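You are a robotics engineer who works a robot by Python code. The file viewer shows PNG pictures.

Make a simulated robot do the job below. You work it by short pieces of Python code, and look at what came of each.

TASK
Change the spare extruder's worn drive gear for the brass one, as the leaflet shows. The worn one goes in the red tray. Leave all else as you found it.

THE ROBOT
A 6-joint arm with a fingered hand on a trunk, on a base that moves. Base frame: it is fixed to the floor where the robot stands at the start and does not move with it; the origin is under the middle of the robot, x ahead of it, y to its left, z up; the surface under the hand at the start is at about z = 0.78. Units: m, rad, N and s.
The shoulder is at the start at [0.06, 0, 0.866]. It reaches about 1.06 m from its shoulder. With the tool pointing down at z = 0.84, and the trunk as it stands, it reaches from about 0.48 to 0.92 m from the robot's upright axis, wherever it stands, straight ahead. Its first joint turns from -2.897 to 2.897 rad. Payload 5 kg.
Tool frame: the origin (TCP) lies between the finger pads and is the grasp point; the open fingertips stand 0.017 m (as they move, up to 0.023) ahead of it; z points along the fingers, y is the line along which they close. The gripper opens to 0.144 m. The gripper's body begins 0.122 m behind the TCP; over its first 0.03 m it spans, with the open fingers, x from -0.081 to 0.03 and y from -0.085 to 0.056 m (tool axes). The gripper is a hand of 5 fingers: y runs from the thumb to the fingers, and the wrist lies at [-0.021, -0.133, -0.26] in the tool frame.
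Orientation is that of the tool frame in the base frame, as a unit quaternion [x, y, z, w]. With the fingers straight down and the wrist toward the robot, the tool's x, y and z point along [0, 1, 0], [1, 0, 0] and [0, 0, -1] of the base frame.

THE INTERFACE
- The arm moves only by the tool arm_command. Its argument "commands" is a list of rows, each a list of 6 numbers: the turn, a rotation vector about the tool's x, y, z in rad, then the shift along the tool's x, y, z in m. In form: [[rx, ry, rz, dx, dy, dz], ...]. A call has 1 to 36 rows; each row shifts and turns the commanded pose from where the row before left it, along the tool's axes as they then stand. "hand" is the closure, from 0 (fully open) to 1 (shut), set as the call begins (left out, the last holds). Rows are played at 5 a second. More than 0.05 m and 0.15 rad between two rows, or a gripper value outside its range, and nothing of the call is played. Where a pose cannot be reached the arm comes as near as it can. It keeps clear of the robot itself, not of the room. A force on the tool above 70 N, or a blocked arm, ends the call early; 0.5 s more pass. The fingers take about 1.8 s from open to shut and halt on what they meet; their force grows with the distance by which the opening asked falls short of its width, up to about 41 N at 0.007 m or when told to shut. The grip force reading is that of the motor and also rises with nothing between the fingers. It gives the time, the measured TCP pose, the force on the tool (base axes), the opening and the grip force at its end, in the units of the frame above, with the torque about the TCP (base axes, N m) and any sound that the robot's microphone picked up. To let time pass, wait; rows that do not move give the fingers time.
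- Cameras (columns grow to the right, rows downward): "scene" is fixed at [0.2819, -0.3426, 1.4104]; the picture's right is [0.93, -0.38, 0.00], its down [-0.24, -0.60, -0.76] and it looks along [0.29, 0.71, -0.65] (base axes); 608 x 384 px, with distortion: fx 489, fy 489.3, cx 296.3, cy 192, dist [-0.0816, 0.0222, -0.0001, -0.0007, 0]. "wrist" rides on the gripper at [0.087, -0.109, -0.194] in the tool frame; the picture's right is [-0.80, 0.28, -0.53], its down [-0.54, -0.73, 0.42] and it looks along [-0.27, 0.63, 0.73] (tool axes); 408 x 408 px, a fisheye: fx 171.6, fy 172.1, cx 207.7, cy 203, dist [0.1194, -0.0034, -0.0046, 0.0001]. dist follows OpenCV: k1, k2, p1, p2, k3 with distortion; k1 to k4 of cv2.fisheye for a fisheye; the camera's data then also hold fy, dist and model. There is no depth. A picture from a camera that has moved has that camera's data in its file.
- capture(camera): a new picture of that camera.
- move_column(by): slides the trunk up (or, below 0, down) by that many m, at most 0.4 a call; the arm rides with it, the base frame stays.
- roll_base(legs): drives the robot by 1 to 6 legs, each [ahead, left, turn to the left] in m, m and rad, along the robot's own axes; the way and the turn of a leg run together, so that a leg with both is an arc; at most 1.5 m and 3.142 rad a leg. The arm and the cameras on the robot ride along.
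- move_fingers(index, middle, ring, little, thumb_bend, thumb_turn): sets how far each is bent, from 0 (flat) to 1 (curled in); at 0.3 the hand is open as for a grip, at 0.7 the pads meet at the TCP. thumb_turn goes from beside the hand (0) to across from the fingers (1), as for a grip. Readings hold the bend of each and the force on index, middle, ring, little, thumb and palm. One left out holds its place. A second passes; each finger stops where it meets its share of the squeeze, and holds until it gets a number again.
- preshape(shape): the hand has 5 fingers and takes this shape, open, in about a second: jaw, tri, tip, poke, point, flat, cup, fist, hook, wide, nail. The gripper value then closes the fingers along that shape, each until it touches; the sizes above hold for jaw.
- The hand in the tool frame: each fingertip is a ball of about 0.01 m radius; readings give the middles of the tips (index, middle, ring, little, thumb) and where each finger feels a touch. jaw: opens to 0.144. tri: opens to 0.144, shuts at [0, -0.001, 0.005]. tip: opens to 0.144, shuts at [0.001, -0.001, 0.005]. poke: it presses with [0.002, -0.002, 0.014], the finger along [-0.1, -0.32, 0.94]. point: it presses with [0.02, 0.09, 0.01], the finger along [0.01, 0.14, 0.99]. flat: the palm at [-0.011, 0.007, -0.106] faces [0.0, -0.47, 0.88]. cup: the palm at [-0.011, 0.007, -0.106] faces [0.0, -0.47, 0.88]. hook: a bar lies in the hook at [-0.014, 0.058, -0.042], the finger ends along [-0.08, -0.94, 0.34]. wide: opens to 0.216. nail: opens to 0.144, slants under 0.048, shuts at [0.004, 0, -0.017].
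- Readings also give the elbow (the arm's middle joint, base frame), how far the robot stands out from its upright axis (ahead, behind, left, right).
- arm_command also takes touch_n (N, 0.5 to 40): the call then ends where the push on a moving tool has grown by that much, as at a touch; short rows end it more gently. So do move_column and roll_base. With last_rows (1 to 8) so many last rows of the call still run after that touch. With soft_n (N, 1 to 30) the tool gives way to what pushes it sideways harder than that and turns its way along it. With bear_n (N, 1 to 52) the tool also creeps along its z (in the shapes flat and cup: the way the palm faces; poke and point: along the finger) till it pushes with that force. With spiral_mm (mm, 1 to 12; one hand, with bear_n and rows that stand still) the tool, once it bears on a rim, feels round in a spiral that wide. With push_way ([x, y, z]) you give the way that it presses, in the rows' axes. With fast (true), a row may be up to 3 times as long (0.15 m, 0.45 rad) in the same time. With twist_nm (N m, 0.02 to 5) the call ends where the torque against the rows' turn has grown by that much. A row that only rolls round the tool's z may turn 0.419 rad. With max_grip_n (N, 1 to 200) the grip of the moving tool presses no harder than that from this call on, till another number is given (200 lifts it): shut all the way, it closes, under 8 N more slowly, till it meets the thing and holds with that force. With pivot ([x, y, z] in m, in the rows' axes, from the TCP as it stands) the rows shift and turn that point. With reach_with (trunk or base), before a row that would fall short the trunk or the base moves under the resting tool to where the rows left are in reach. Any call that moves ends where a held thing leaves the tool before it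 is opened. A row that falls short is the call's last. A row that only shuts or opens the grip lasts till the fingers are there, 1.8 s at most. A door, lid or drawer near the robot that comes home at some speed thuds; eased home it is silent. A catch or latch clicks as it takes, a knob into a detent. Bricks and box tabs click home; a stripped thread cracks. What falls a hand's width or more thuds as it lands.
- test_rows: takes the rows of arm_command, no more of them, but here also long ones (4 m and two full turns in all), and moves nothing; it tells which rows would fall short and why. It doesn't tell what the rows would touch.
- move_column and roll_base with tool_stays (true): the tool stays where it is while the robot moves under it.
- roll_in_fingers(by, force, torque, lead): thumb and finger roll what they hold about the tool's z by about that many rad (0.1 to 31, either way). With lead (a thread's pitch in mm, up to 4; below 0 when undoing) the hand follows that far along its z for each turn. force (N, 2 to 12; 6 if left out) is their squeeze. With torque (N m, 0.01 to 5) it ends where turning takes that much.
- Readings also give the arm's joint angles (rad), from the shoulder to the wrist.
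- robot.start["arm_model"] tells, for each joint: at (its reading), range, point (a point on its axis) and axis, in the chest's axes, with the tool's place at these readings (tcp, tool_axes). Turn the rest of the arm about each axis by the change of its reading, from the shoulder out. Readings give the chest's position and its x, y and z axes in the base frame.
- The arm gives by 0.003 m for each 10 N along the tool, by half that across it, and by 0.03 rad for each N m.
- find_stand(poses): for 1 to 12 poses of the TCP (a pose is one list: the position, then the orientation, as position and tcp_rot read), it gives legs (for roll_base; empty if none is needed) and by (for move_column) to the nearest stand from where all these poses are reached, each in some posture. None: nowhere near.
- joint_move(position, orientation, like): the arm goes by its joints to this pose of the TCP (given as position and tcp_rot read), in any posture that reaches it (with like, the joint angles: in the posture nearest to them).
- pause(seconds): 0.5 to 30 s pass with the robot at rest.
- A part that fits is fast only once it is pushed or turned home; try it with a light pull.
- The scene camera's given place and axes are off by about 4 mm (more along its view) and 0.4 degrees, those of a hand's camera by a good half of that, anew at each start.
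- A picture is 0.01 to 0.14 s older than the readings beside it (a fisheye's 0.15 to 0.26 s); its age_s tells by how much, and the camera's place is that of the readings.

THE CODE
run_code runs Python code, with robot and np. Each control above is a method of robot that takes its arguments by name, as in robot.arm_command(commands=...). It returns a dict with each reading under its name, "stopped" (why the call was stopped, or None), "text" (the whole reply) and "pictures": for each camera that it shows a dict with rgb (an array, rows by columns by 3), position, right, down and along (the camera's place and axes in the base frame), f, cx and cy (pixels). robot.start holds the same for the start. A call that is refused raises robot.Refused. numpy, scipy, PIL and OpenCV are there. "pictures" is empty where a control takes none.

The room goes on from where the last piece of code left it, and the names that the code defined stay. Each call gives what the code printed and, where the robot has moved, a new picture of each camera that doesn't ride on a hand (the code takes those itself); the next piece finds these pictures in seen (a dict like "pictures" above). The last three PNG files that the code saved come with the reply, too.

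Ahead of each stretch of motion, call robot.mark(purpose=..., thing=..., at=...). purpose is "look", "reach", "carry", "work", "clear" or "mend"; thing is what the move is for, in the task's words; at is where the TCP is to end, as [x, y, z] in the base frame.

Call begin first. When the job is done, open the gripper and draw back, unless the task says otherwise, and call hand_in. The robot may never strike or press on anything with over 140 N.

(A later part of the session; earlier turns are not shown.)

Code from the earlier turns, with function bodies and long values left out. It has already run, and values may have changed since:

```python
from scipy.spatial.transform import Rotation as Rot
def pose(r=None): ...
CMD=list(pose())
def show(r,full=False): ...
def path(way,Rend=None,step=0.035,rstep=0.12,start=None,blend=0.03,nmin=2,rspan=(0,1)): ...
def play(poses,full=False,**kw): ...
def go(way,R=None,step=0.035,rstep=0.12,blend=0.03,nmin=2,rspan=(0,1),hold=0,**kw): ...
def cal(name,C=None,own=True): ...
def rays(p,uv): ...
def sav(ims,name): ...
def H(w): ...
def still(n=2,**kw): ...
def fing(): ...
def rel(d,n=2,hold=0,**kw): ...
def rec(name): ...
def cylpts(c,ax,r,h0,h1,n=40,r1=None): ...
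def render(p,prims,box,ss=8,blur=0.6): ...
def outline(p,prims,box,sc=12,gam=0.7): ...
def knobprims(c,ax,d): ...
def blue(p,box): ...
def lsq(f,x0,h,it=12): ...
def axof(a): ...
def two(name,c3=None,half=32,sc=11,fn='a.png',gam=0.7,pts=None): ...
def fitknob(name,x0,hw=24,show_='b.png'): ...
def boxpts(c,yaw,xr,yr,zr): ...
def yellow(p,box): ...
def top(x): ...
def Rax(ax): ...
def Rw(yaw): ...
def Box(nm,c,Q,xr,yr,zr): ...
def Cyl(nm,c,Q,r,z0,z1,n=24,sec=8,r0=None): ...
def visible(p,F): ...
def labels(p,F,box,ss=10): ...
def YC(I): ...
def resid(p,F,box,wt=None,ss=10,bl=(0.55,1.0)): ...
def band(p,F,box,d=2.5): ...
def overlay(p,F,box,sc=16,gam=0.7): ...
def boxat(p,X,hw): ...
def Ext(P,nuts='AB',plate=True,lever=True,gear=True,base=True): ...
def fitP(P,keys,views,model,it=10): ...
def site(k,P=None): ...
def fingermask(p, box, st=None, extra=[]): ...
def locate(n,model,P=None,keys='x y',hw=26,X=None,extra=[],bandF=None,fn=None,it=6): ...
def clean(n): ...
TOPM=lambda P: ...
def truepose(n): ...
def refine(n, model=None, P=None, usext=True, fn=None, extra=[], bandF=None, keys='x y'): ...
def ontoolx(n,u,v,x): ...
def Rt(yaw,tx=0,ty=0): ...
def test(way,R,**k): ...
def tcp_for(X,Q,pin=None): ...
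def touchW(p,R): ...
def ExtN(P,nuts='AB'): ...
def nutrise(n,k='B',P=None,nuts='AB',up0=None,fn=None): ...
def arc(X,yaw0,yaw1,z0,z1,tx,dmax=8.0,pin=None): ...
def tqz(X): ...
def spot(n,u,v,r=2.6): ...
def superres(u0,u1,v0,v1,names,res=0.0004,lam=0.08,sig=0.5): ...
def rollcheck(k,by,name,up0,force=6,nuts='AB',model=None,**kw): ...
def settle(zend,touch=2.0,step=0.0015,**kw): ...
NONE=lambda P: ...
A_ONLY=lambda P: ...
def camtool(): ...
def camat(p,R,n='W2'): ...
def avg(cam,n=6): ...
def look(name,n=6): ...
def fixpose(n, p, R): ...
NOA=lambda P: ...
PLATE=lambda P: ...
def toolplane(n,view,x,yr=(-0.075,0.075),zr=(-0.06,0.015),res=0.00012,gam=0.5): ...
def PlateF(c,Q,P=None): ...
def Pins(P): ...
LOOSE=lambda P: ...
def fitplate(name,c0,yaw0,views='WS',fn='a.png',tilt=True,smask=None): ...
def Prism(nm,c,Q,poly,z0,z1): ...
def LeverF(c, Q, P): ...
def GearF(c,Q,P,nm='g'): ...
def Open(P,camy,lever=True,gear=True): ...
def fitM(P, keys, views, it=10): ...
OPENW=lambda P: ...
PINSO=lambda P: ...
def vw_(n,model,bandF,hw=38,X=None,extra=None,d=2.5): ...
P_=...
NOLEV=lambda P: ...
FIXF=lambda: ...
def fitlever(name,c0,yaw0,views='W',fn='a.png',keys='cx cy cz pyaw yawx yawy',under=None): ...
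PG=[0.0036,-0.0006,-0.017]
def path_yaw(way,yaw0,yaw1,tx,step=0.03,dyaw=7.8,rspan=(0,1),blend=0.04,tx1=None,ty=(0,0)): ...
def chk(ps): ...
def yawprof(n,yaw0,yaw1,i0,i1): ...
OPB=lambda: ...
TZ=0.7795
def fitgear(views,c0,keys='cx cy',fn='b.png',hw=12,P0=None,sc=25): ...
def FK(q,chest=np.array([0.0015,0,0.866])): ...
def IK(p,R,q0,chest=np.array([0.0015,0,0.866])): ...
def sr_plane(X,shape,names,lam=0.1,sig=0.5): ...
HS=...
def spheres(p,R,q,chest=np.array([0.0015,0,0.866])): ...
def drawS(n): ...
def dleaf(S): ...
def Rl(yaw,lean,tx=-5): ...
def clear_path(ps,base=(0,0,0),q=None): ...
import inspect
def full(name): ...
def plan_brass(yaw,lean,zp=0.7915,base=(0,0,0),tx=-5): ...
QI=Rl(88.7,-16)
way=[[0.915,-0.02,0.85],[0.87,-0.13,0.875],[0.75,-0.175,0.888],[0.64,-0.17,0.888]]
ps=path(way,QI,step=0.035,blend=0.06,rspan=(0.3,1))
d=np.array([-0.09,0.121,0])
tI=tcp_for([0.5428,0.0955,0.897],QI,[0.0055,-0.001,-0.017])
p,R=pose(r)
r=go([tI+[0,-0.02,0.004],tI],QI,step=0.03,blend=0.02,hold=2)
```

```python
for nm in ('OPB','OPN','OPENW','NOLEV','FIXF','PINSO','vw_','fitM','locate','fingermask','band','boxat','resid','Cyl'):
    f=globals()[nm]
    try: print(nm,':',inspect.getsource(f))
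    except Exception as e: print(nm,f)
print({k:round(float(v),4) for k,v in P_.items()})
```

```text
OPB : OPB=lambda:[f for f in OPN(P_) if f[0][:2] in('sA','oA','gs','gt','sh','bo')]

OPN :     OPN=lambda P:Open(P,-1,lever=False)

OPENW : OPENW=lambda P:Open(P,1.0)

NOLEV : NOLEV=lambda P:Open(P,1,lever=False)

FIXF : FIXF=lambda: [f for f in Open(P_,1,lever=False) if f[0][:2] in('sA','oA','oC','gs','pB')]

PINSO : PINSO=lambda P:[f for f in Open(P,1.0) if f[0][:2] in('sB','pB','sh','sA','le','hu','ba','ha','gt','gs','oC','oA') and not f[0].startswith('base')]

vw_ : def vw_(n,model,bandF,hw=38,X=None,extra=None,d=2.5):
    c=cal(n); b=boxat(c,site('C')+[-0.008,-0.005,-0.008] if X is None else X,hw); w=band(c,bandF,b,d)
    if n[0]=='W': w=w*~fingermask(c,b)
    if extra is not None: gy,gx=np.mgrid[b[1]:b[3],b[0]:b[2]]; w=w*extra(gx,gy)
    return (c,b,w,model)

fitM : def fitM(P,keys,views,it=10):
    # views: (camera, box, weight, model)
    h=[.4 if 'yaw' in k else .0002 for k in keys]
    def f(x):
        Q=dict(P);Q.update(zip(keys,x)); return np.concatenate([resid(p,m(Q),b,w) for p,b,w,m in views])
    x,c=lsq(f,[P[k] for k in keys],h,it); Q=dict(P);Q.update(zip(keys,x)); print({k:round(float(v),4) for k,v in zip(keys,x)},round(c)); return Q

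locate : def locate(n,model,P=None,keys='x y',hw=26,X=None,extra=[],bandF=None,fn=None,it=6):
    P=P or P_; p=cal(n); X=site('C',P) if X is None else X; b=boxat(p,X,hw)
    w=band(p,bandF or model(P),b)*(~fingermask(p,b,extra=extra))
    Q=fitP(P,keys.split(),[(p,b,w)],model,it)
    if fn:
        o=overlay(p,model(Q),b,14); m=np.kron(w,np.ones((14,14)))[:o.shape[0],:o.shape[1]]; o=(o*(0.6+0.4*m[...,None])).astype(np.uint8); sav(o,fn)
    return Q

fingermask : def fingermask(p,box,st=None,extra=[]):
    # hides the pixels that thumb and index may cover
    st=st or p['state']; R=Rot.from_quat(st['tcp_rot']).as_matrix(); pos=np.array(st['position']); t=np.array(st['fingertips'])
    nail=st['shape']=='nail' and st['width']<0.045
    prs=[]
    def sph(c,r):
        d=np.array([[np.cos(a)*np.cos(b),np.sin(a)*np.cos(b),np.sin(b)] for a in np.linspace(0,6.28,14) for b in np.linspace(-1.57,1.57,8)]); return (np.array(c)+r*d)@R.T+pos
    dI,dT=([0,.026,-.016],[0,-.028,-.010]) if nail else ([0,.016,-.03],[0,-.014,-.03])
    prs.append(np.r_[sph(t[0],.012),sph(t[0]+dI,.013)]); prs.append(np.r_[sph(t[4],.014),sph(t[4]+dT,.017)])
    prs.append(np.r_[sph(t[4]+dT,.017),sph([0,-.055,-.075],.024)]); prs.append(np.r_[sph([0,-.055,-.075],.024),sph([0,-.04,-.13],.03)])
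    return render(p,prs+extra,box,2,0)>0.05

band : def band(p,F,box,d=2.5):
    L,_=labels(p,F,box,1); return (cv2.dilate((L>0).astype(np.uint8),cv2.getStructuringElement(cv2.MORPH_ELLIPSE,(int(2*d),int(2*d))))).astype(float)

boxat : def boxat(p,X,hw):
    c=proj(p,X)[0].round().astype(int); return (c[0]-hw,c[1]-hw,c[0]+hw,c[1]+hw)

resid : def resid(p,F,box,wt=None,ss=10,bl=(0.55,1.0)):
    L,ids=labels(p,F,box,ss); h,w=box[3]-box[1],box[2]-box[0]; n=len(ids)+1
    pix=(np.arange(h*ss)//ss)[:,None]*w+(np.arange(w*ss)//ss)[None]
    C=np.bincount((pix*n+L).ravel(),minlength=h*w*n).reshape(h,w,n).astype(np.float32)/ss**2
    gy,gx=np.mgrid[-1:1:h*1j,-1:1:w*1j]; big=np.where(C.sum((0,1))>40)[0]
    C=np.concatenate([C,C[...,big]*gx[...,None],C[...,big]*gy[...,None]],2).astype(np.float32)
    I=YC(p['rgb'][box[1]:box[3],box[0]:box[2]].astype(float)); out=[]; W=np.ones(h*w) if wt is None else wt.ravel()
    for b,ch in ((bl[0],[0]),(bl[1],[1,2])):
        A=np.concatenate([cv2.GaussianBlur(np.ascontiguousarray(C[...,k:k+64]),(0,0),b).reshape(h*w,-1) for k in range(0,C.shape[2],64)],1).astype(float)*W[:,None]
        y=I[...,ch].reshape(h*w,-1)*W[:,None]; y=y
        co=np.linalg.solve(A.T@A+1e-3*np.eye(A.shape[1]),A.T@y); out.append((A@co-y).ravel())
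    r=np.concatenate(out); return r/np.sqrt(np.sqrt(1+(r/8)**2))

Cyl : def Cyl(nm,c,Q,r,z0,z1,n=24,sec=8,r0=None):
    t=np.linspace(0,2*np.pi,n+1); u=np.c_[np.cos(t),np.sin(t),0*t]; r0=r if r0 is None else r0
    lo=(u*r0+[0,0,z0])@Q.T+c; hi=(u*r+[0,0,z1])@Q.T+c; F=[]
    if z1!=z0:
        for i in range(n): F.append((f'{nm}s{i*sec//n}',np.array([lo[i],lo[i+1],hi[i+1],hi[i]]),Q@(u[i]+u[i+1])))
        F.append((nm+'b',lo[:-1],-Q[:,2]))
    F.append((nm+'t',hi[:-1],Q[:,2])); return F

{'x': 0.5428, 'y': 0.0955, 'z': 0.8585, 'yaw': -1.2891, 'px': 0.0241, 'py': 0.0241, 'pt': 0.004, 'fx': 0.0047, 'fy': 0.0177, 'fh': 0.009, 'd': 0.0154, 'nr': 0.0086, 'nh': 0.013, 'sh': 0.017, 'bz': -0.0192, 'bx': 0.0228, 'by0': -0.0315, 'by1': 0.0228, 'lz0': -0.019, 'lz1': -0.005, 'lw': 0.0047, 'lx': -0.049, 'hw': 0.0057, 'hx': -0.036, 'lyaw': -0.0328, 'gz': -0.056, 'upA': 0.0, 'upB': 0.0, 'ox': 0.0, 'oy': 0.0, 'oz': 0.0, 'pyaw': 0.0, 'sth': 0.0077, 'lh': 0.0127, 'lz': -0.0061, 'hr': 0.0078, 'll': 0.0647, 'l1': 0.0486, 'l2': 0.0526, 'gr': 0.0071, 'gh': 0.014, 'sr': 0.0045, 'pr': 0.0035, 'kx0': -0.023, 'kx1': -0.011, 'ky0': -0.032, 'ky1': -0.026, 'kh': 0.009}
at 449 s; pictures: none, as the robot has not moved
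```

```python
BARE=lambda P:Open(P,-1,lever=False,gear=False)
bF=[f for f in BARE(P_) if f[0][:2] in('sA','oA','sh','bo','sB','pB')]
def gearsph(p,R,c=(0.0058,-0.0008,-0.0125)):
    d=np.array([[np.cos(a)*np.cos(b),np.sin(a)*np.cos(b),np.sin(b)] for a in np.linspace(0,6.28,14) for b in np.linspace(-1.57,1.57,8)]); return (np.array(c)+0.0105*d)@R.T+p
p,R=pose()
p67,R67=refine('W67',BARE,fn='a.png',bandF=bF,extra=[gearsph(p,R)])
# the gear in the tool frame, from W65 where it stood on the table
def gear_in(view,c0,keys,fn):
    c=cal(view); P=dict(P_); P.update(cx=c0[0],cy=c0[1],cz=c0[2],yawx=0.,yawy=0.)
    RR=lambda P:Rot.from_euler('xy',[P['yawx'],P['yawy']],degrees=True).as_matrix()
    mod=lambda P:GearF(np.array([P['cx'],P['cy'],P['cz']]),RR(P),P)
    b=boxat(c,np.array(c0)-[0,0,.006],12); w=band(c,mod(P),b,3.5)
    gy,gx=np.mgrid[b[1]:b[3],b[0]:b[2]]
    w=w*(np.hypot(gx-207,gy-245)>8.8)*(np.hypot(gx-211.5,gy-226)>7.6)*(gy<243)*(gx<214)
    P=fitM(P,keys.split(),[(c,b,w,mod)],12); o=overlay(c,mod(P),b,25,.6); m=np.kron(w,np.ones((25,25)))[:o.shape[0],:o.shape[1]]
    return P,(o*(0.7+0.3*m[...,None])).astype(np.uint8)
zg=p67[2]+0.0170
Pa,o1=gear_in('W67',[0.5428,0.0965,zg],'cx cy',None)
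Pb,o2=gear_in('W67',[0.5428,0.0965,zg],'cx cy yawx yawy',None)
sav([o1,o2],'b.png')
print('tool',R67.T@(np.array([Pa['cx'],Pa['cy'],Pa['cz']])-p67))
```

```text
{'x': 0.5419, 'y': 0.0948} 41647
W67 matches 26 corr [-0.4  0.9 -0.2 -0.2  1.9 -1.3] true [552.7 100.  881. ] call [552.5  98.3 880.9] cmd [552.8  97.8 882.3] rot err deg [-0.17  0.08 -0.06]
{'cx': 0.5427, 'cy': 0.0997} 9498
{'cx': 0.5426, 'cy': 0.0997, 'yawx': -2.087, 'yawy': -0.2507} 9504
tool [ 0.00494442  0.00103416 -0.01906926]
at 449 s; pictures: a.png, b.png
```

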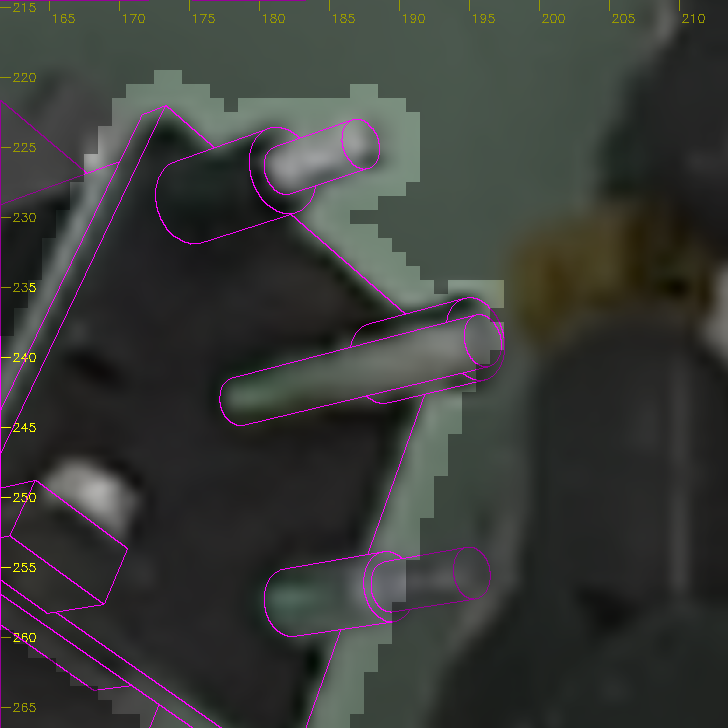

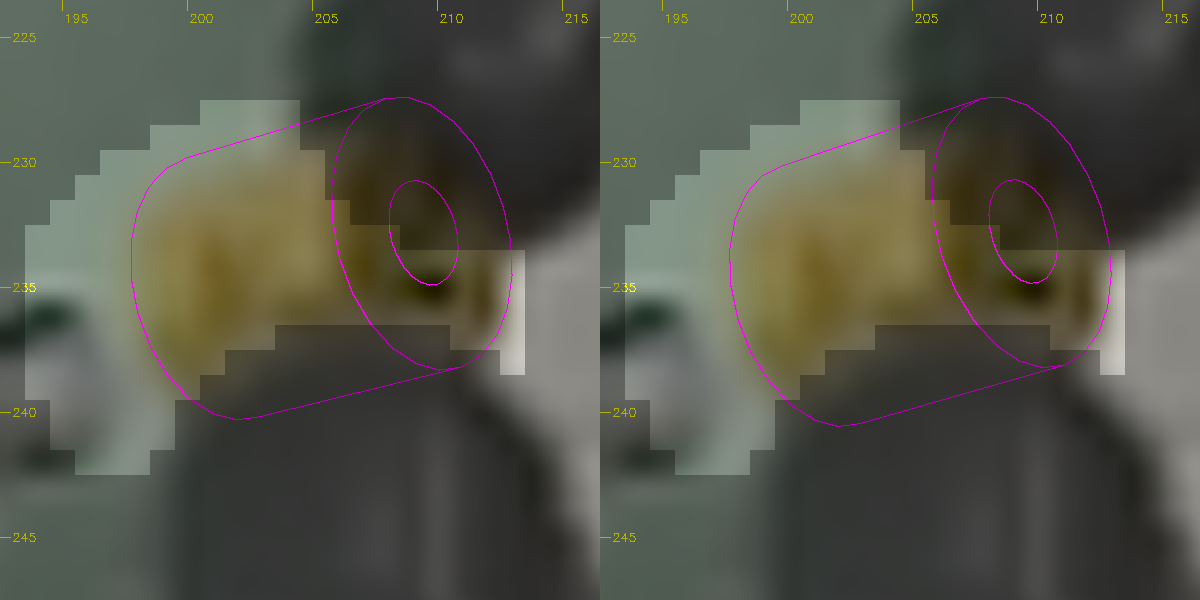

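```python
def gear_free(name,c0,keys,smask=None,use='WS'):
    P=dict(P_); P.update(cx=c0[0],cy=c0[1],cz=c0[2],yawx=0.,yawy=0.)
    RR=lambda P:Rot.from_euler('xy',[P['yawx'],P['yawy']],degrees=True).as_matrix()
    mod=lambda P:[(('g',)+f[1:]) for f in Cyl('g',np.array([P['cx'],P['cy'],P['cz']]),RR(P),P['gr'],-P['gh'],0)]
    vs=[]
    for v in use:
        c=cal(v+name); b=boxat(c,np.array(c0)-[0,0,.006],12); w=band(c,mod(P),b,3.)
        gy,gx=np.mgrid[b[1]:b[3],b[0]:b[2]]
        if v=='W': w=w*(np.hypot(gx-207,gy-245)>9.5)*(gy<240)*(gx<204)*(gx>196)
        else: w=w*smask(gx,gy)
        vs.append((c,b,w,mod))
    P=fitM(P,keys.split(),vs,12); ims=[]
    for c,b,w,m in vs:
        o=overlay(c,mod(P)+[f for f in BARE(P_) if f[0][:2]=='sh'],b,28,.6); m=np.kron(w,np.ones((28,28)))[:o.shape[0],:o.shape[1]]; ims.append((o*(0.7+0.3*m[...,None])).astype(np.uint8))
    sav(ims,'b.png'); return P
c0=p67+R67@[0.0055,-0.0008,-0.019]; print(c0)
sm=lambda gx,gy:(gx<340.5)&(gy>241.5+(gx-336)*0.45)&(gy<250)
Pa=gear_free('67',c0,'cx cy',sm,'W')
Pa=gear_free('67',c0,'cx cy cz',sm,'WS')
print('tool',R67.T@(np.array([Pa['cx'],Pa['cy'],Pa['cz']])-p67))
```

```text
[0.54215694 0.09787717 0.89760768]
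{'cx': 0.544, 'cy': 0.0991} 1210
Traceback (most recent call last):
  File "code105", line 18, in <module>
    Pa=gear_free('67',c0,'cx cy',sm,'W')
  File "code105", line 14, in gear_free
    o=overlay(c,mod(P)+[f for f in BARE(P_) if f[0][:2]=='sh'],b,28,.6); m=np.kron(w,np.ones((28,28)))[:o.shape[0],:o.shape[1]]; ims.append((o*(0.7+0.3*m[...,None])).astype(np.uint8))
  File "code18", line 49, in overlay
    G_=[(f[0][:-1] if f[0][-2]=='s' else f[0],f[1],f[2]) for f in F]
                      ~~~~^^^^
IndexError: string index out of range
at 449 s; pictures: none, as the robot has not moved
```

```python
def gear_free(name,c0,keys,smask=None,use='WS'):
    P=dict(P_); P.update(cx=c0[0],cy=c0[1],cz=c0[2],yawx=0.,yawy=0.)
    RR=lambda P:Rot.from_euler('xy',[P['yawx'],P['yawy']],degrees=True).as_matrix()
    mod=lambda P:[(('gg',)+f[1:]) for f in Cyl('g',np.array([P['cx'],P['cy'],P['cz']]),RR(P),P['gr'],-P['gh'],0)]
    vs=[]
    for v in use:
        c=cal(v+name); b=boxat(c,np.array(c0)-[0,0,.006],12); w=band(c,mod(P),b,3.)
        gy,gx=np.mgrid[b[1]:b[3],b[0]:b[2]]
        if v=='W': w=w*(np.hypot(gx-207,gy-245)>9.5)*(gy<240)*(gx<204)*(gx>196)
        else: w=w*smask(gx,gy)
        vs.append((c,b,w,mod))
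    P=fitM(P,keys.split(),vs,12); ims=[]
    for c,b,w,m in vs:
        o=overlay(c,mod(P)+[f for f in BARE(P_) if f[0][:2]=='sh'],b,28,.6); m=np.kron(w,np.ones((28,28)))[:o.shape[0],:o.shape[1]]; ims.append((o*(0.7+0.3*m[...,None])).astype(np.uint8))
    sav(ims,'b.png'); return P
Pa=gear_free('67',c0,'cx cy cz',sm,'WS')
print('tool',R67.T@(np.array([Pa['cx'],Pa['cy'],Pa['cz']])-p67))
```

```text
{'cx': 0.5394, 'cy': 0.0941, 'cz': 0.9032} 2758
tool [ 0.00656497 -0.00415367 -0.02545129]
at 449 s; pictures: b.png
```

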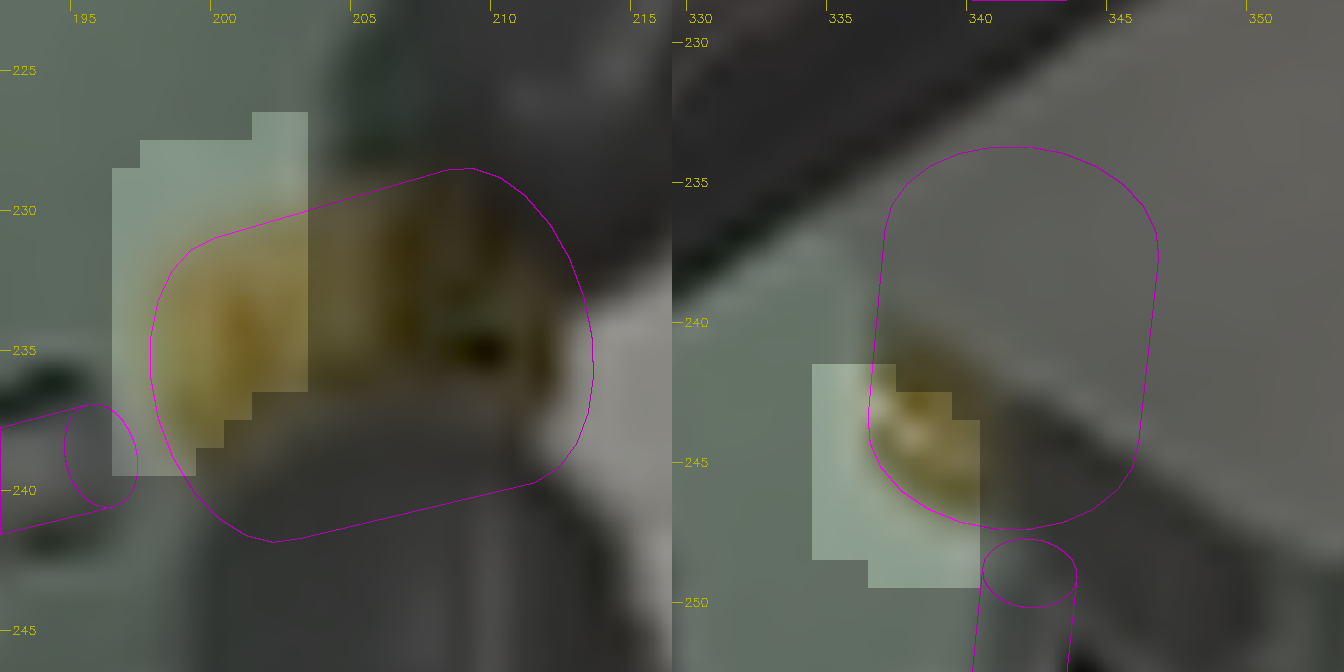

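```python
CMD[0]=p67.copy(); GT=np.array([0.5426,0.0981,0.8978])-p67   # gear top from TCP, world axes
t=np.array([0.5428,0.0955,0.8755+0.014])-GT
print(t)
c0=CMD[0].copy()
ps=[(np.r_[(c0[:2]+t[:2])/2,t[2]+0.006],QI),(np.r_[t[:2],t[2]+0.004],QI)]+[(np.r_[t[:2],t[2]+0.004-0.001*(i+1)],QI) for i in range(9)]
r=play(ps,touch_n=1.5); fing()
if r['stopped']: CMD[:]=np.r_[t[:2],r['position'][2]],QI
look('68'); two('68',site('C')+[0,0,0.02],half=24,sc=15,fn='c.png')
```

```text
[0.55287332 0.09743167 0.87267476]
t 451.8 pos [0.5525 0.0948 0.8714] yaw 90.21 tilt [16.    4.58] F [-0.1, -0.4, 1.1] T [0.0, -0.01, -0.01] w 0.008 ff [7.4, 0.0, 0.0, 0.1, 7.3, 0.1] stop stopped in row 11: the force on the tool changed by as much as was asked; the commanded pose now lies on the row's line, as far along as the tool got
tips tool [ 0.005   0.0131 -0.0155] [ 0.0055 -0.0149 -0.0189] mid world [0.5427 0.0926 0.8863] grip 9.1 {'touch': [[0.0074, 0.0061, -0.0178], None, None, None, [0.0071, -0.0072, -0.0183]]}
at 452 s; pictures: scene, c.png
```

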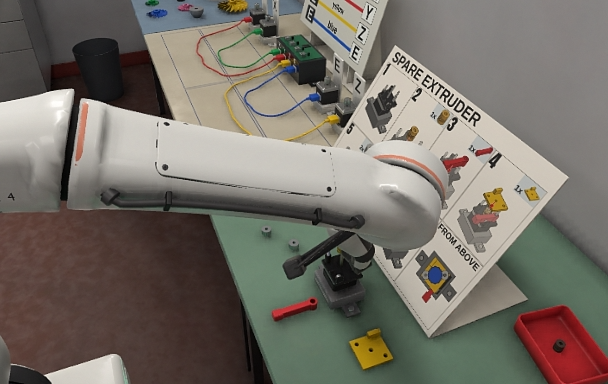

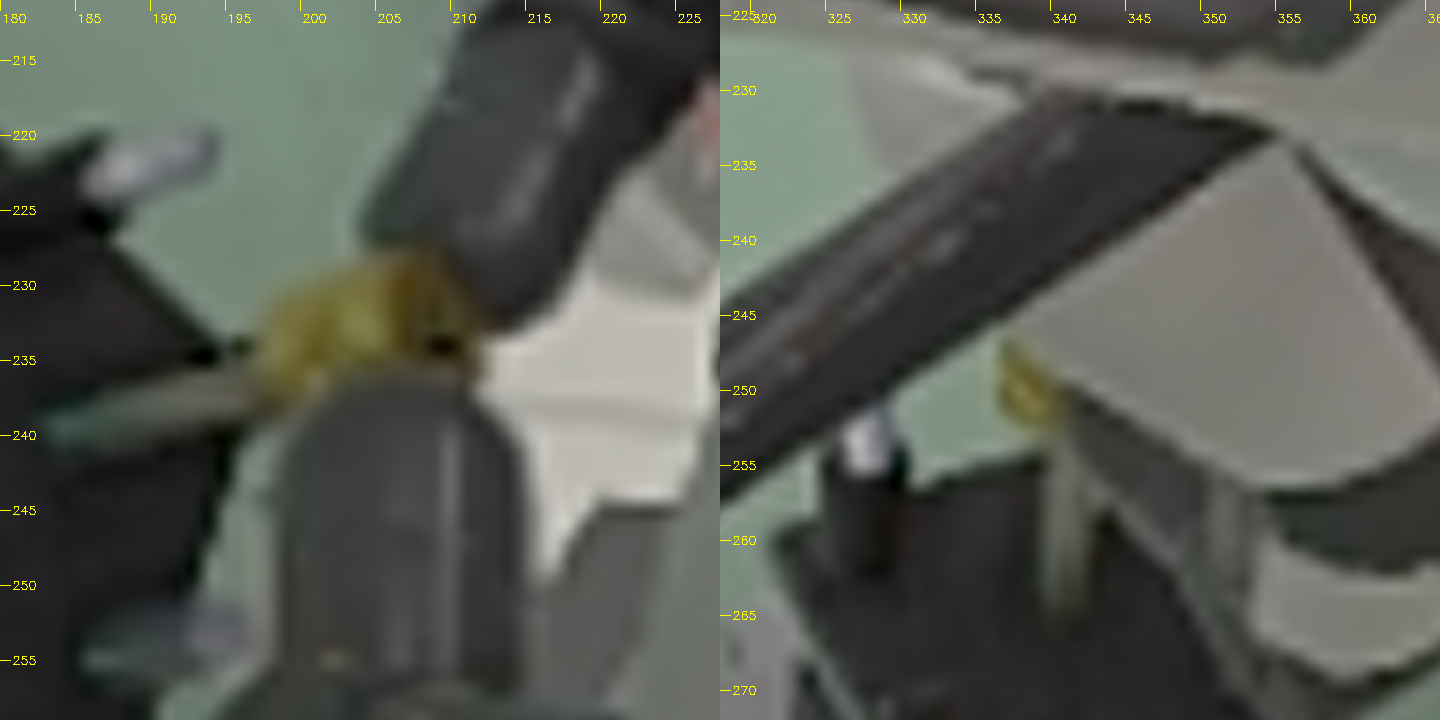

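```python
p,R=pose()
p68,R68=refine('W68',BARE,fn='a.png',bandF=bF,extra=[gearsph(p,R)])
sm=lambda gx,gy:(gx<340.0)&(gy>247.5+(gx-336)*0.45)&(gy<255)
def gear_free(name,c0,keys,smask=None,use='WS',wm=None,tilt=(0,0)):
    P=dict(P_); P.update(cx=c0[0],cy=c0[1],cz=c0[2],yawx=tilt[0],yawy=tilt[1])
    RR=lambda P:Rot.from_euler('xy',[P['yawx'],P['yawy']],degrees=True).as_matrix()
    gm=lambda P:[(('gg',)+f[1:]) for f in Cyl('g',np.array([P['cx'],P['cy'],P['cz']]),RR(P),P['gr'],-P['gh'],0)]
    mod=lambda P:[f for f in BARE(P_) if f[0][:2] in('sh','bo','oC')]+gm(P)
    vs=[]
    for v in use:
        c=cal(v+name); b=boxat(c,np.array(c0)-[0,0,.006],12); w=band(c,gm(P),b,3.)
        gy,gx=np.mgrid[b[1]:b[3],b[0]:b[2]]
        if v=='W': w=w*wm(gx,gy)
        else: w=w*smask(gx,gy)
        vs.append((c,b,w,mod))
    if keys: P=fitM(P,keys.split(),vs,12)
    ims=[]
    for c,b,w,m in vs:
        o=overlay(c,mod(P)+Cyl('hh',np.array([P['cx'],P['cy'],P['cz']]),RR(P),.0027,0,0),b,28,.6); m=np.kron(w,np.ones((28,28)))[:o.shape[0],:o.shape[1]]; ims.append((o*(0.7+0.3*m[...,None])).astype(np.uint8))
    sav(ims,'b.png'); return P
wm=lambda gx,gy:(np.hypot(gx-206.5,gy-244.5)>9.5)*(gy<239)*(gx<204)*(gx>194)
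for use in ('W','S','WS'): Pa=gear_free('68',[0.5428,0.0955,0.8893],'cx cy',sm,use,wm)
print(p68+GT)
```

```text
{'x': 0.5416, 'y': 0.0946} 32251
W68 matches 24 corr [ 0.3  0.5 -0.7  1.1  3.  -2.2] true [552.9  96.8 870.7] call [552.5  94.8 871.4] cmd [552.9  97.4 871.4] rot err deg [ 0.05  0.07 -0.02]
{'cx': 0.5411, 'cy': 0.0947} 1371
{'cx': 0.5401, 'cy': 0.0935} 641
{'cx': 0.5402, 'cy': 0.094} 1984
[0.54282542 0.09483323 0.88750925]
at 452 s; pictures: a.png, b.png
```

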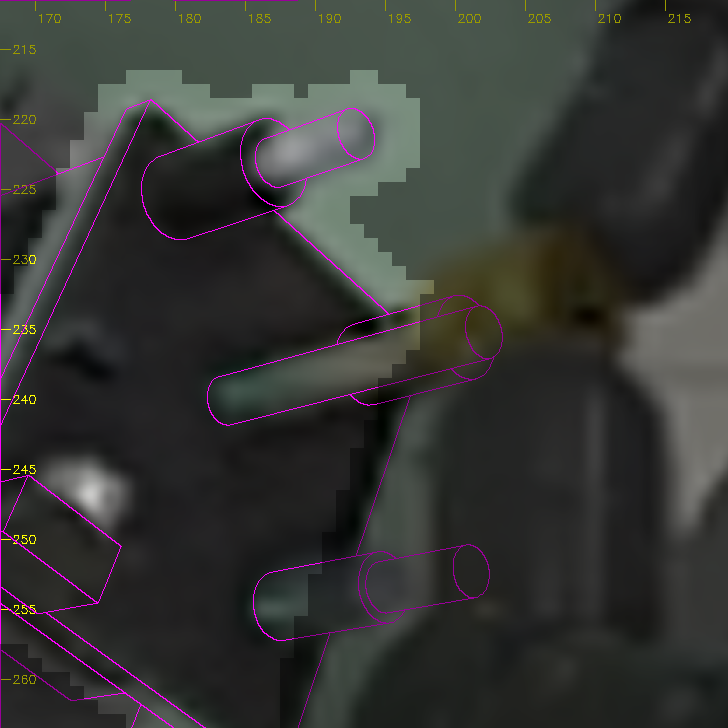

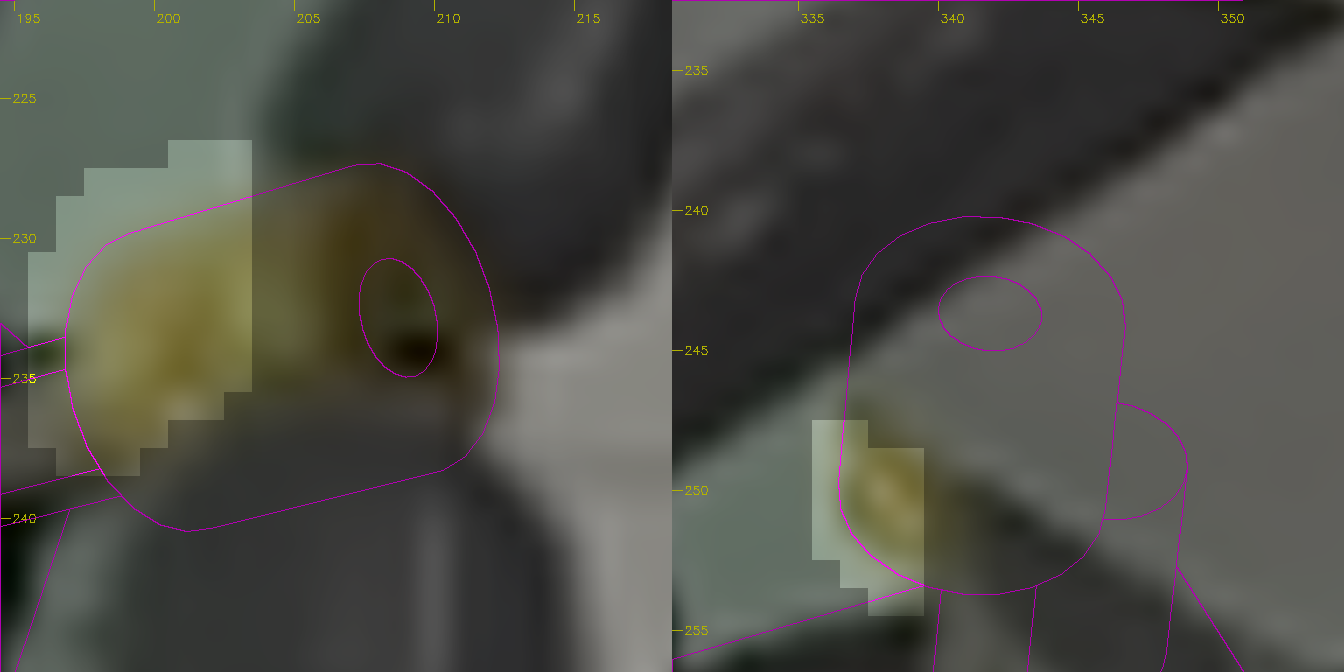

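```python
CMD[:]=p68.copy(),QI
robot.mark(purpose='work',thing='brass drive gear',at=[0.553,0.0975,0.836])
c0=CMD[0].copy()
ps=[(c0+[0.0003*min(1,i+1),0.0005*min(1,i+1),-0.001*(i+1)],QI) for i in range(6)]
r=play(ps,touch_n=3.5); fing()
if r['stopped']: CMD[:]=np.r_[ps[-1][0][:2],r['position'][2]-0.0007],QI
look('69'); two('69',site('C')+[0,0,0.02],half=24,sc=15,fn='c.png')
p,R=pose(); p69,R69=refine('W69',BARE,bandF=bF,extra=[gearsph(p,R)])
```

```text
t 453.6 pos [0.5532 0.0961 0.8679] yaw 90.21 tilt [16.    4.58] F [-1.0, 0.1, -0.2] T [0.02, 0.02, 0.0] w 0.0078 ff [6.0, 0.1, 0.1, 0.0, 5.8, 0.1] stop stopped in row 6: the force on the tool changed by as much as was asked; the commanded pose now lies on the row's line, as far along as the tool got
tips tool [ 0.005   0.0131 -0.0155] [ 0.004  -0.0145 -0.0191] mid world [0.544  0.0941 0.8831] grip 8.8 {'touch': [[0.007, 0.006, -0.0177], None, None, None, [0.007, -0.0065, -0.0184]]}
frame diffs [0.37, 0.36, 0.43, 0.42, 0.76, 0.41, 0.63]
{'x': 0.5421, 'y': 0.0948} 31211
W69 matches 23 corr [-0.7  0.5  0.1  0.2  1.7 -1.7] true [552.6  96.4 868.4] call [553.2  96.1 867.9] cmd [553.2  97.3 867.2] rot err deg [0.08 0.11 0.02]
at 454 s; pictures: scene, c.png
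```

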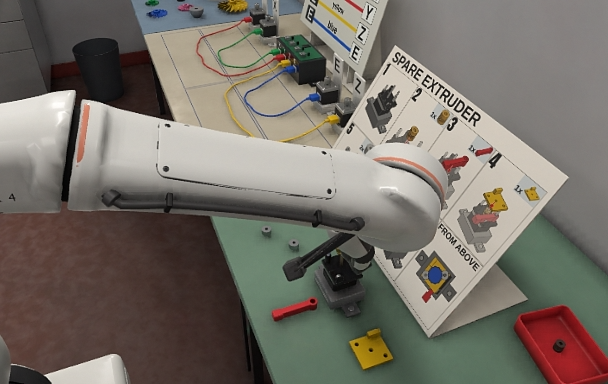

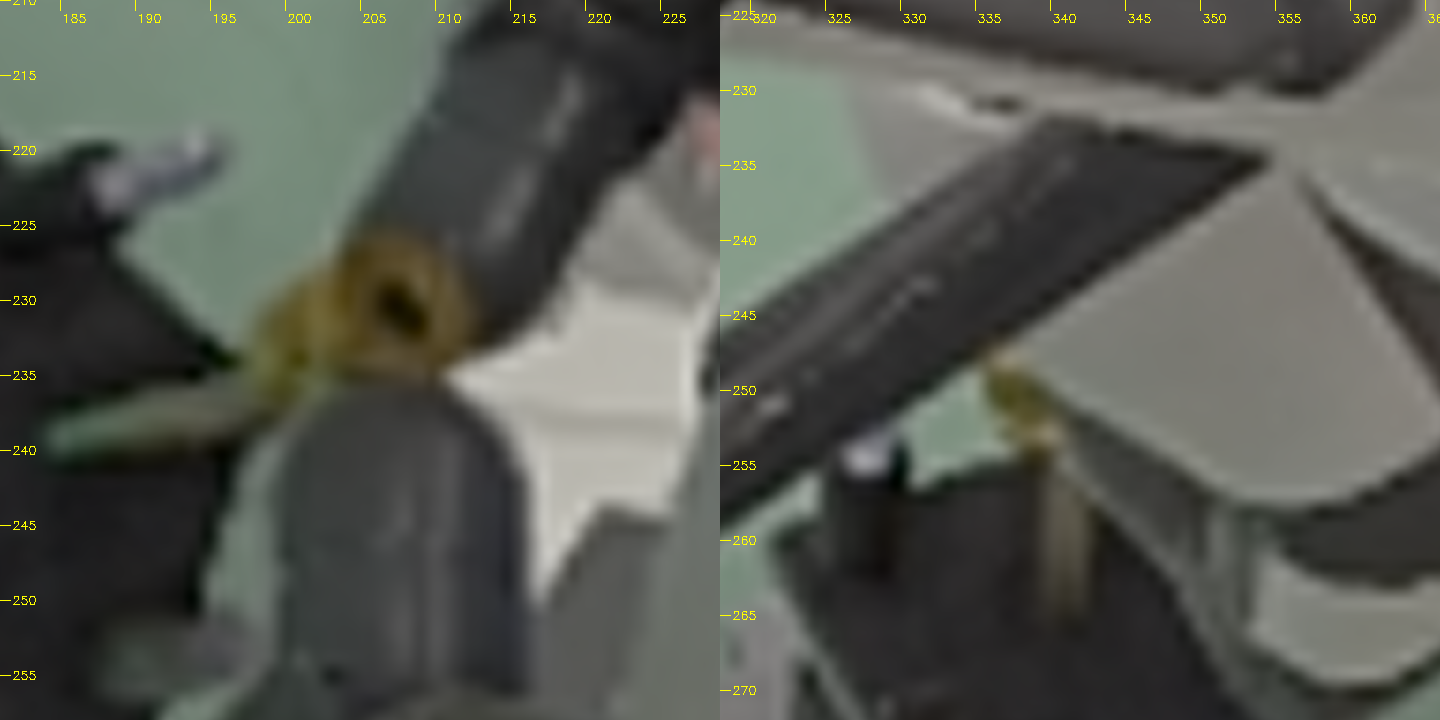

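```python
def gearfit5(name,x0,wm,sm=None,keys='cx cy yawx yawy',under=True,fn='b.png'):
    # x0: centre of the gear's middle, tilts in degrees
    P=dict(P_); P.update(cx=x0[0],cy=x0[1],cz=x0[2],yawx=x0[3],yawy=x0[4])
    RR=lambda P:Rot.from_euler('xy',[P['yawx'],P['yawy']],degrees=True).as_matrix()
    top=lambda P:np.array([P['cx'],P['cy'],P['cz']])+RR(P)[:,2]*0.007
    gm=lambda P:GearF(top(P),RR(P),P)
    mod=lambda P:([f for f in BARE(P_) if f[0][:2] in('sh','bo','oC')] if under else [])+gm(P)
    vs=[]
    for v,m in (('W',wm),('S',sm)):
        if m is None: continue
        c=cal(v+name); b=boxat(c,np.array(x0[:3]),13); w=band(c,gm(P),b,3.)
        gy,gx=np.mgrid[b[1]:b[3],b[0]:b[2]]; w=w*m(gx,gy); vs.append((c,b,w,mod))
    if keys: P=fitM(P,keys.split(),vs,14)
    ims=[]
    for c,b,w,m in vs:
        o=overlay(c,mod(P),b,26,.6); m=np.kron(w,np.ones((26,26)))[:o.shape[0],:o.shape[1]]; ims.append((o*(0.7+0.3*m[...,None])).astype(np.uint8))
    sav(ims,fn); ax=RR(P)[:,2]; c=np.array([P['cx'],P['cy'],P['cz']]); print('axis',ax.round(3),'top',(c+.007*ax).round(4),'bottom',(c-.007*ax).round(4)); return c,ax
wm=lambda gx,gy:(np.hypot(gx-207.5,gy-244)>9.3)*(gy<239)*(gx>194)*(gx<213)
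sm=lambda gx,gy:(gx<340.0)&(gy>247.5+(gx-336)*0.45)&(gy<256)
gc,gax=gearfit5('69',[0.541,0.096,0.8795,-12,-15],wm,sm,'cx cy cz yawx yawy')
gc,gax=gearfit5('69',[0.541,0.096,0.8795,-12,-15],wm,None,'cx cy yawx yawy',fn='a.png')
touchW(p69,R69)
```

```text
{'cx': 0.5413, 'cy': 0.0982, 'cz': 0.877, 'yawx': 1.0413, 'yawy': -11.6515} 12006
axis [-0.202 -0.018  0.979] top [0.5399 0.0981 0.8839] bottom [0.5427 0.0984 0.8702]
{'cx': 0.5397, 'cy': 0.0948, 'yawx': -13.3675, 'yawy': -12.0159} 10245
axis [-0.203  0.231  0.952] top [0.5383 0.0964 0.8862] bottom [0.5412 0.0932 0.8728]
touch world [array([0.541 , 0.1011, 0.884 ]), array([0.5408, 0.0886, 0.8836])]
at 454 s; pictures: b.png, a.png
```

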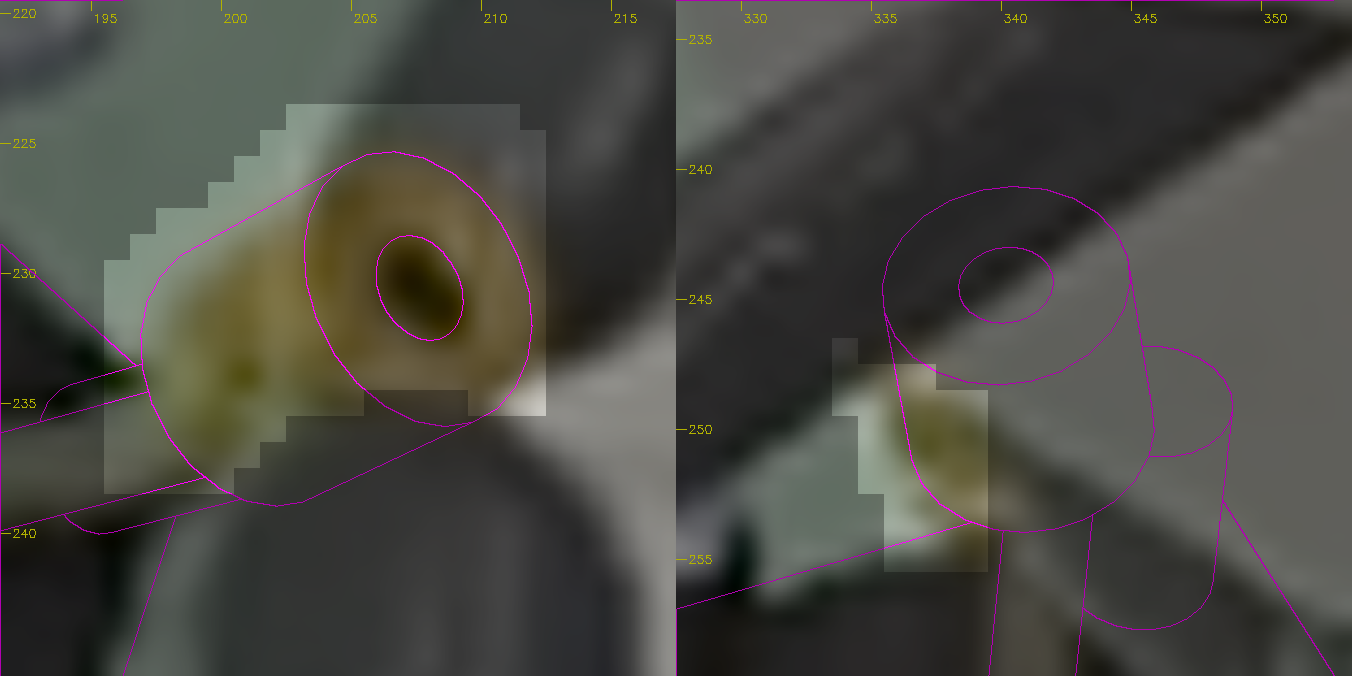

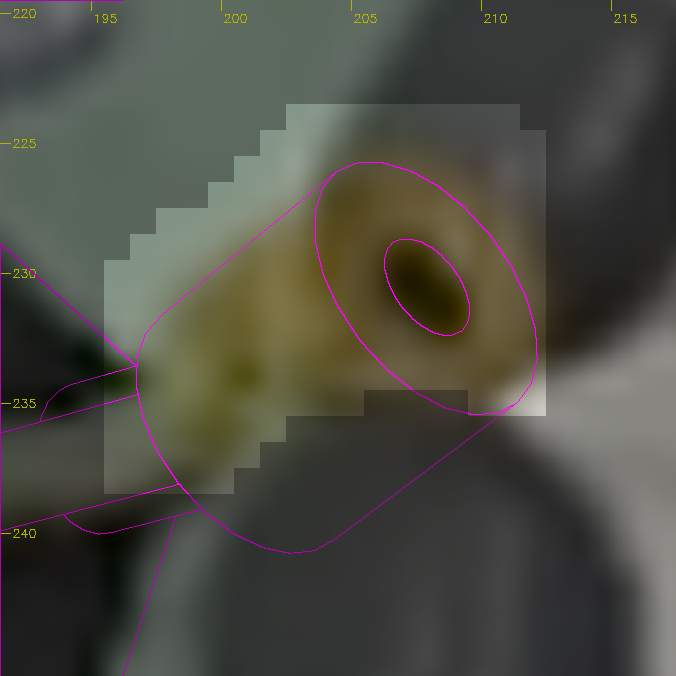

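```python
CMD[:]=p69.copy(),QI
gtool=R69.T@(np.array([0.5402,0.0921,0.874])-p69); print('gear bottom in tool',gtool)
QG=Rt(88.7,-5)
tS=tcp_for([0.546,0.225,TZ+0.0018],QG,gtool); print(tS)
robot.mark(purpose='mend',thing='brass drive gear',at=tS.round(4).tolist())
ps=path([CMD[0]+[0,0,0.022],[tS[0],tS[1]-0.01,0.888],tS+[0,0,0.012]],QG,step=0.022,blend=0.03,rspan=(0.15,0.7))
chk(ps); clear_path(ps+[(tS,QG)])
for p,R in ps:
    S=np.array([np.r_[p+R@h[:3],h[3]] for h in HS]); 
    # distance of the hand from the extruder's box
    lo=np.array([0.512,0.06,0.78]);hi=np.array([0.572,0.122,0.876]); d=np.linalg.norm(np.maximum(0,np.maximum(lo-S[:,:3],S[:,:3]-hi)),axis=1)-S[:,3]
    print(p.round(3),(d.min()*1000).round(),d.argmin())
```

```text
gear bottom in tool [ 0.01026218 -0.00379469 -0.00911332]
[0.55636332 0.22934053 0.77255209]
15 rows, max 0.044 0.02 every row is in reach

leaflet clearance 22 mm, max x 0.639, ik err 0.0000, last elbow 1.79
[0.553 0.096 0.872] 0.0 1
[0.553 0.097 0.881] 8.0 1
[0.553 0.109 0.888] 14.0 1
[0.554 0.127 0.89 ] 16.0 1
[0.554 0.147 0.889] 15.0 1
[0.555 0.167 0.889] 15.0 1
[0.555 0.187 0.889] 21.0 1
[0.556 0.207 0.885] 32.0 1
[0.556 0.22  0.869] 38.0 1
[0.556 0.223 0.849] 38.0 2
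[0.556 0.225 0.829] 33.0 2
[0.556 0.227 0.811] 33.0 3
[0.556 0.228 0.797] 31.0 3
[0.556 0.229 0.788] 31.0 3
[0.556 0.229 0.785] 31.0 4
at 454 s; pictures: scene
```

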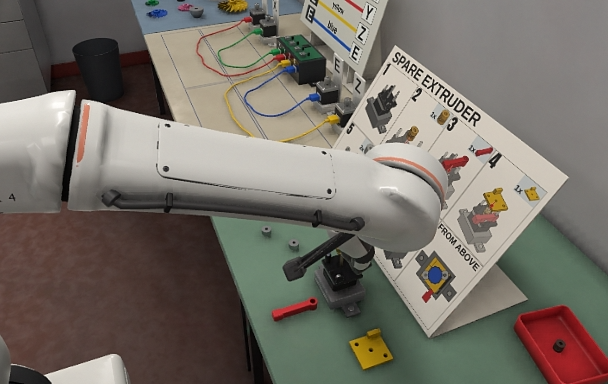

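```python
r=play(ps); fing()
r=settle(0.7715,touch=1.5,step=0.002); fing()
look('70'); two('70',CMD[0]+CMD[1]@PG,half=24,sc=15,fn='c.png')
```

```text
t 457.3 pos [0.5592 0.229  0.7832] yaw 88.51 tilt [0.18 5.03] F [0.2, -0.2, 0.5] T [0.06, 0.0, -0.01] w 0.007 ff [5.9, 0.1, 0.1, 0.0, 5.8, 0.1] stop None
tips tool [ 0.0051  0.0124 -0.0161] [ 0.0037 -0.0143 -0.0185] mid world [0.5547 0.2266 0.8003] grip 8.8 {'touch': [[0.007, 0.006, -0.0166], None, None, None, [0.0079, -0.005, -0.0179]]}
t 459.3 pos [0.5574 0.2297 0.7738] yaw 88.51 tilt [0.18 5.03] F [0.9, 0.1, 1.3] T [-0.01, 0.0, -0.01] w 0.0073 ff [6.3, 0.1, 0.0, 0.0, 6.7, 0.0] stop stopped in row 7: the force on the tool changed by as much as was asked; the commanded pose now lies on the row's line, as far along as the tool got
tips tool [ 0.0051  0.0124 -0.0161] [ 0.0037 -0.0143 -0.0185] mid world [0.5529 0.2273 0.7909] grip 8.8 {'touch': [[0.0074, 0.0054, -0.017], None, None, None, [0.0062, -0.0065, -0.0166]]}
frame diffs [0.5, 0.76, 0.32, 0.36, 1.03, 0.78, 0.65]
at 459 s; pictures: scene, c.png
```

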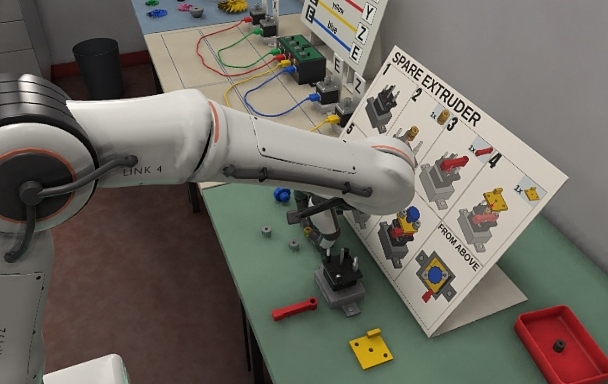

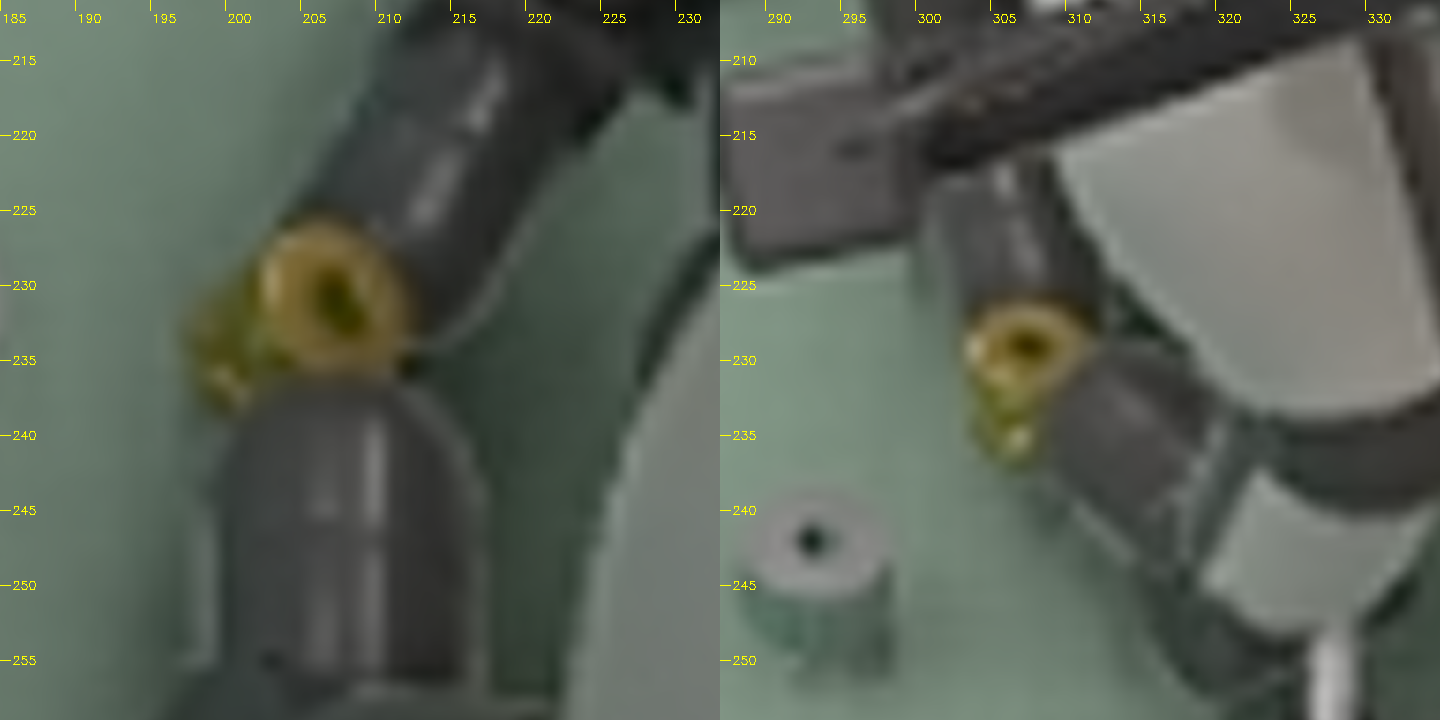

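```python
t=CMD[0]+[-0.001,0,0.0012]
r=play([(CMD[0]+[0,0,0.0004],QG),(CMD[0]+[0,0,0.0008],QG),(t,QG),(t,QG),(t,QG),(t,QG)],hand=H(0.018)); fing()
look('71'); two('71',CMD[0]+CMD[1]@PG,half=24,sc=15,fn='c.png')
p71,R71=refine('W71')
Pg=fitgear(['W71'],[0.547,0.227,0.7935],'cx cy',fn='a.png')
Pg2=fitgear(['S71'],[0.547,0.227,0.7935],'cx cy',fn='b.png')
```

```text
t 461.8 pos [0.5577 0.2292 0.7756] yaw 88.51 tilt [0.18 5.03] F [-0.3, 0.1, 0.1] T [0.03, -0.01, 0.0] w 0.0186 ff [0.1, 0.0, 0.0, 0.0, 0.1, 0.1] stop None
tips tool [ 0.0037  0.0195 -0.0166] [ 0.0025 -0.0201 -0.0186] mid world [0.5545 0.2274 0.7931] grip 0.0 {'mean force': [-0.21, 0.17, 0.45]}
W71 matches 14 corr [ 0.1  0.9  0.1  1.7  0.3 -1.5] true [556.1 230.3 774.5] call [557.7 229.2 775.6] cmd [555.4 229.3 775. ] rot err deg [ 0.08 -0.02 -0.28]
{'cx': 0.5469, 'cy': 0.2276} 5733
{'cx': 0.5467, 'cy': 0.2279} 13699
at 462 s; pictures: scene, c.png, a.png, b.png
```

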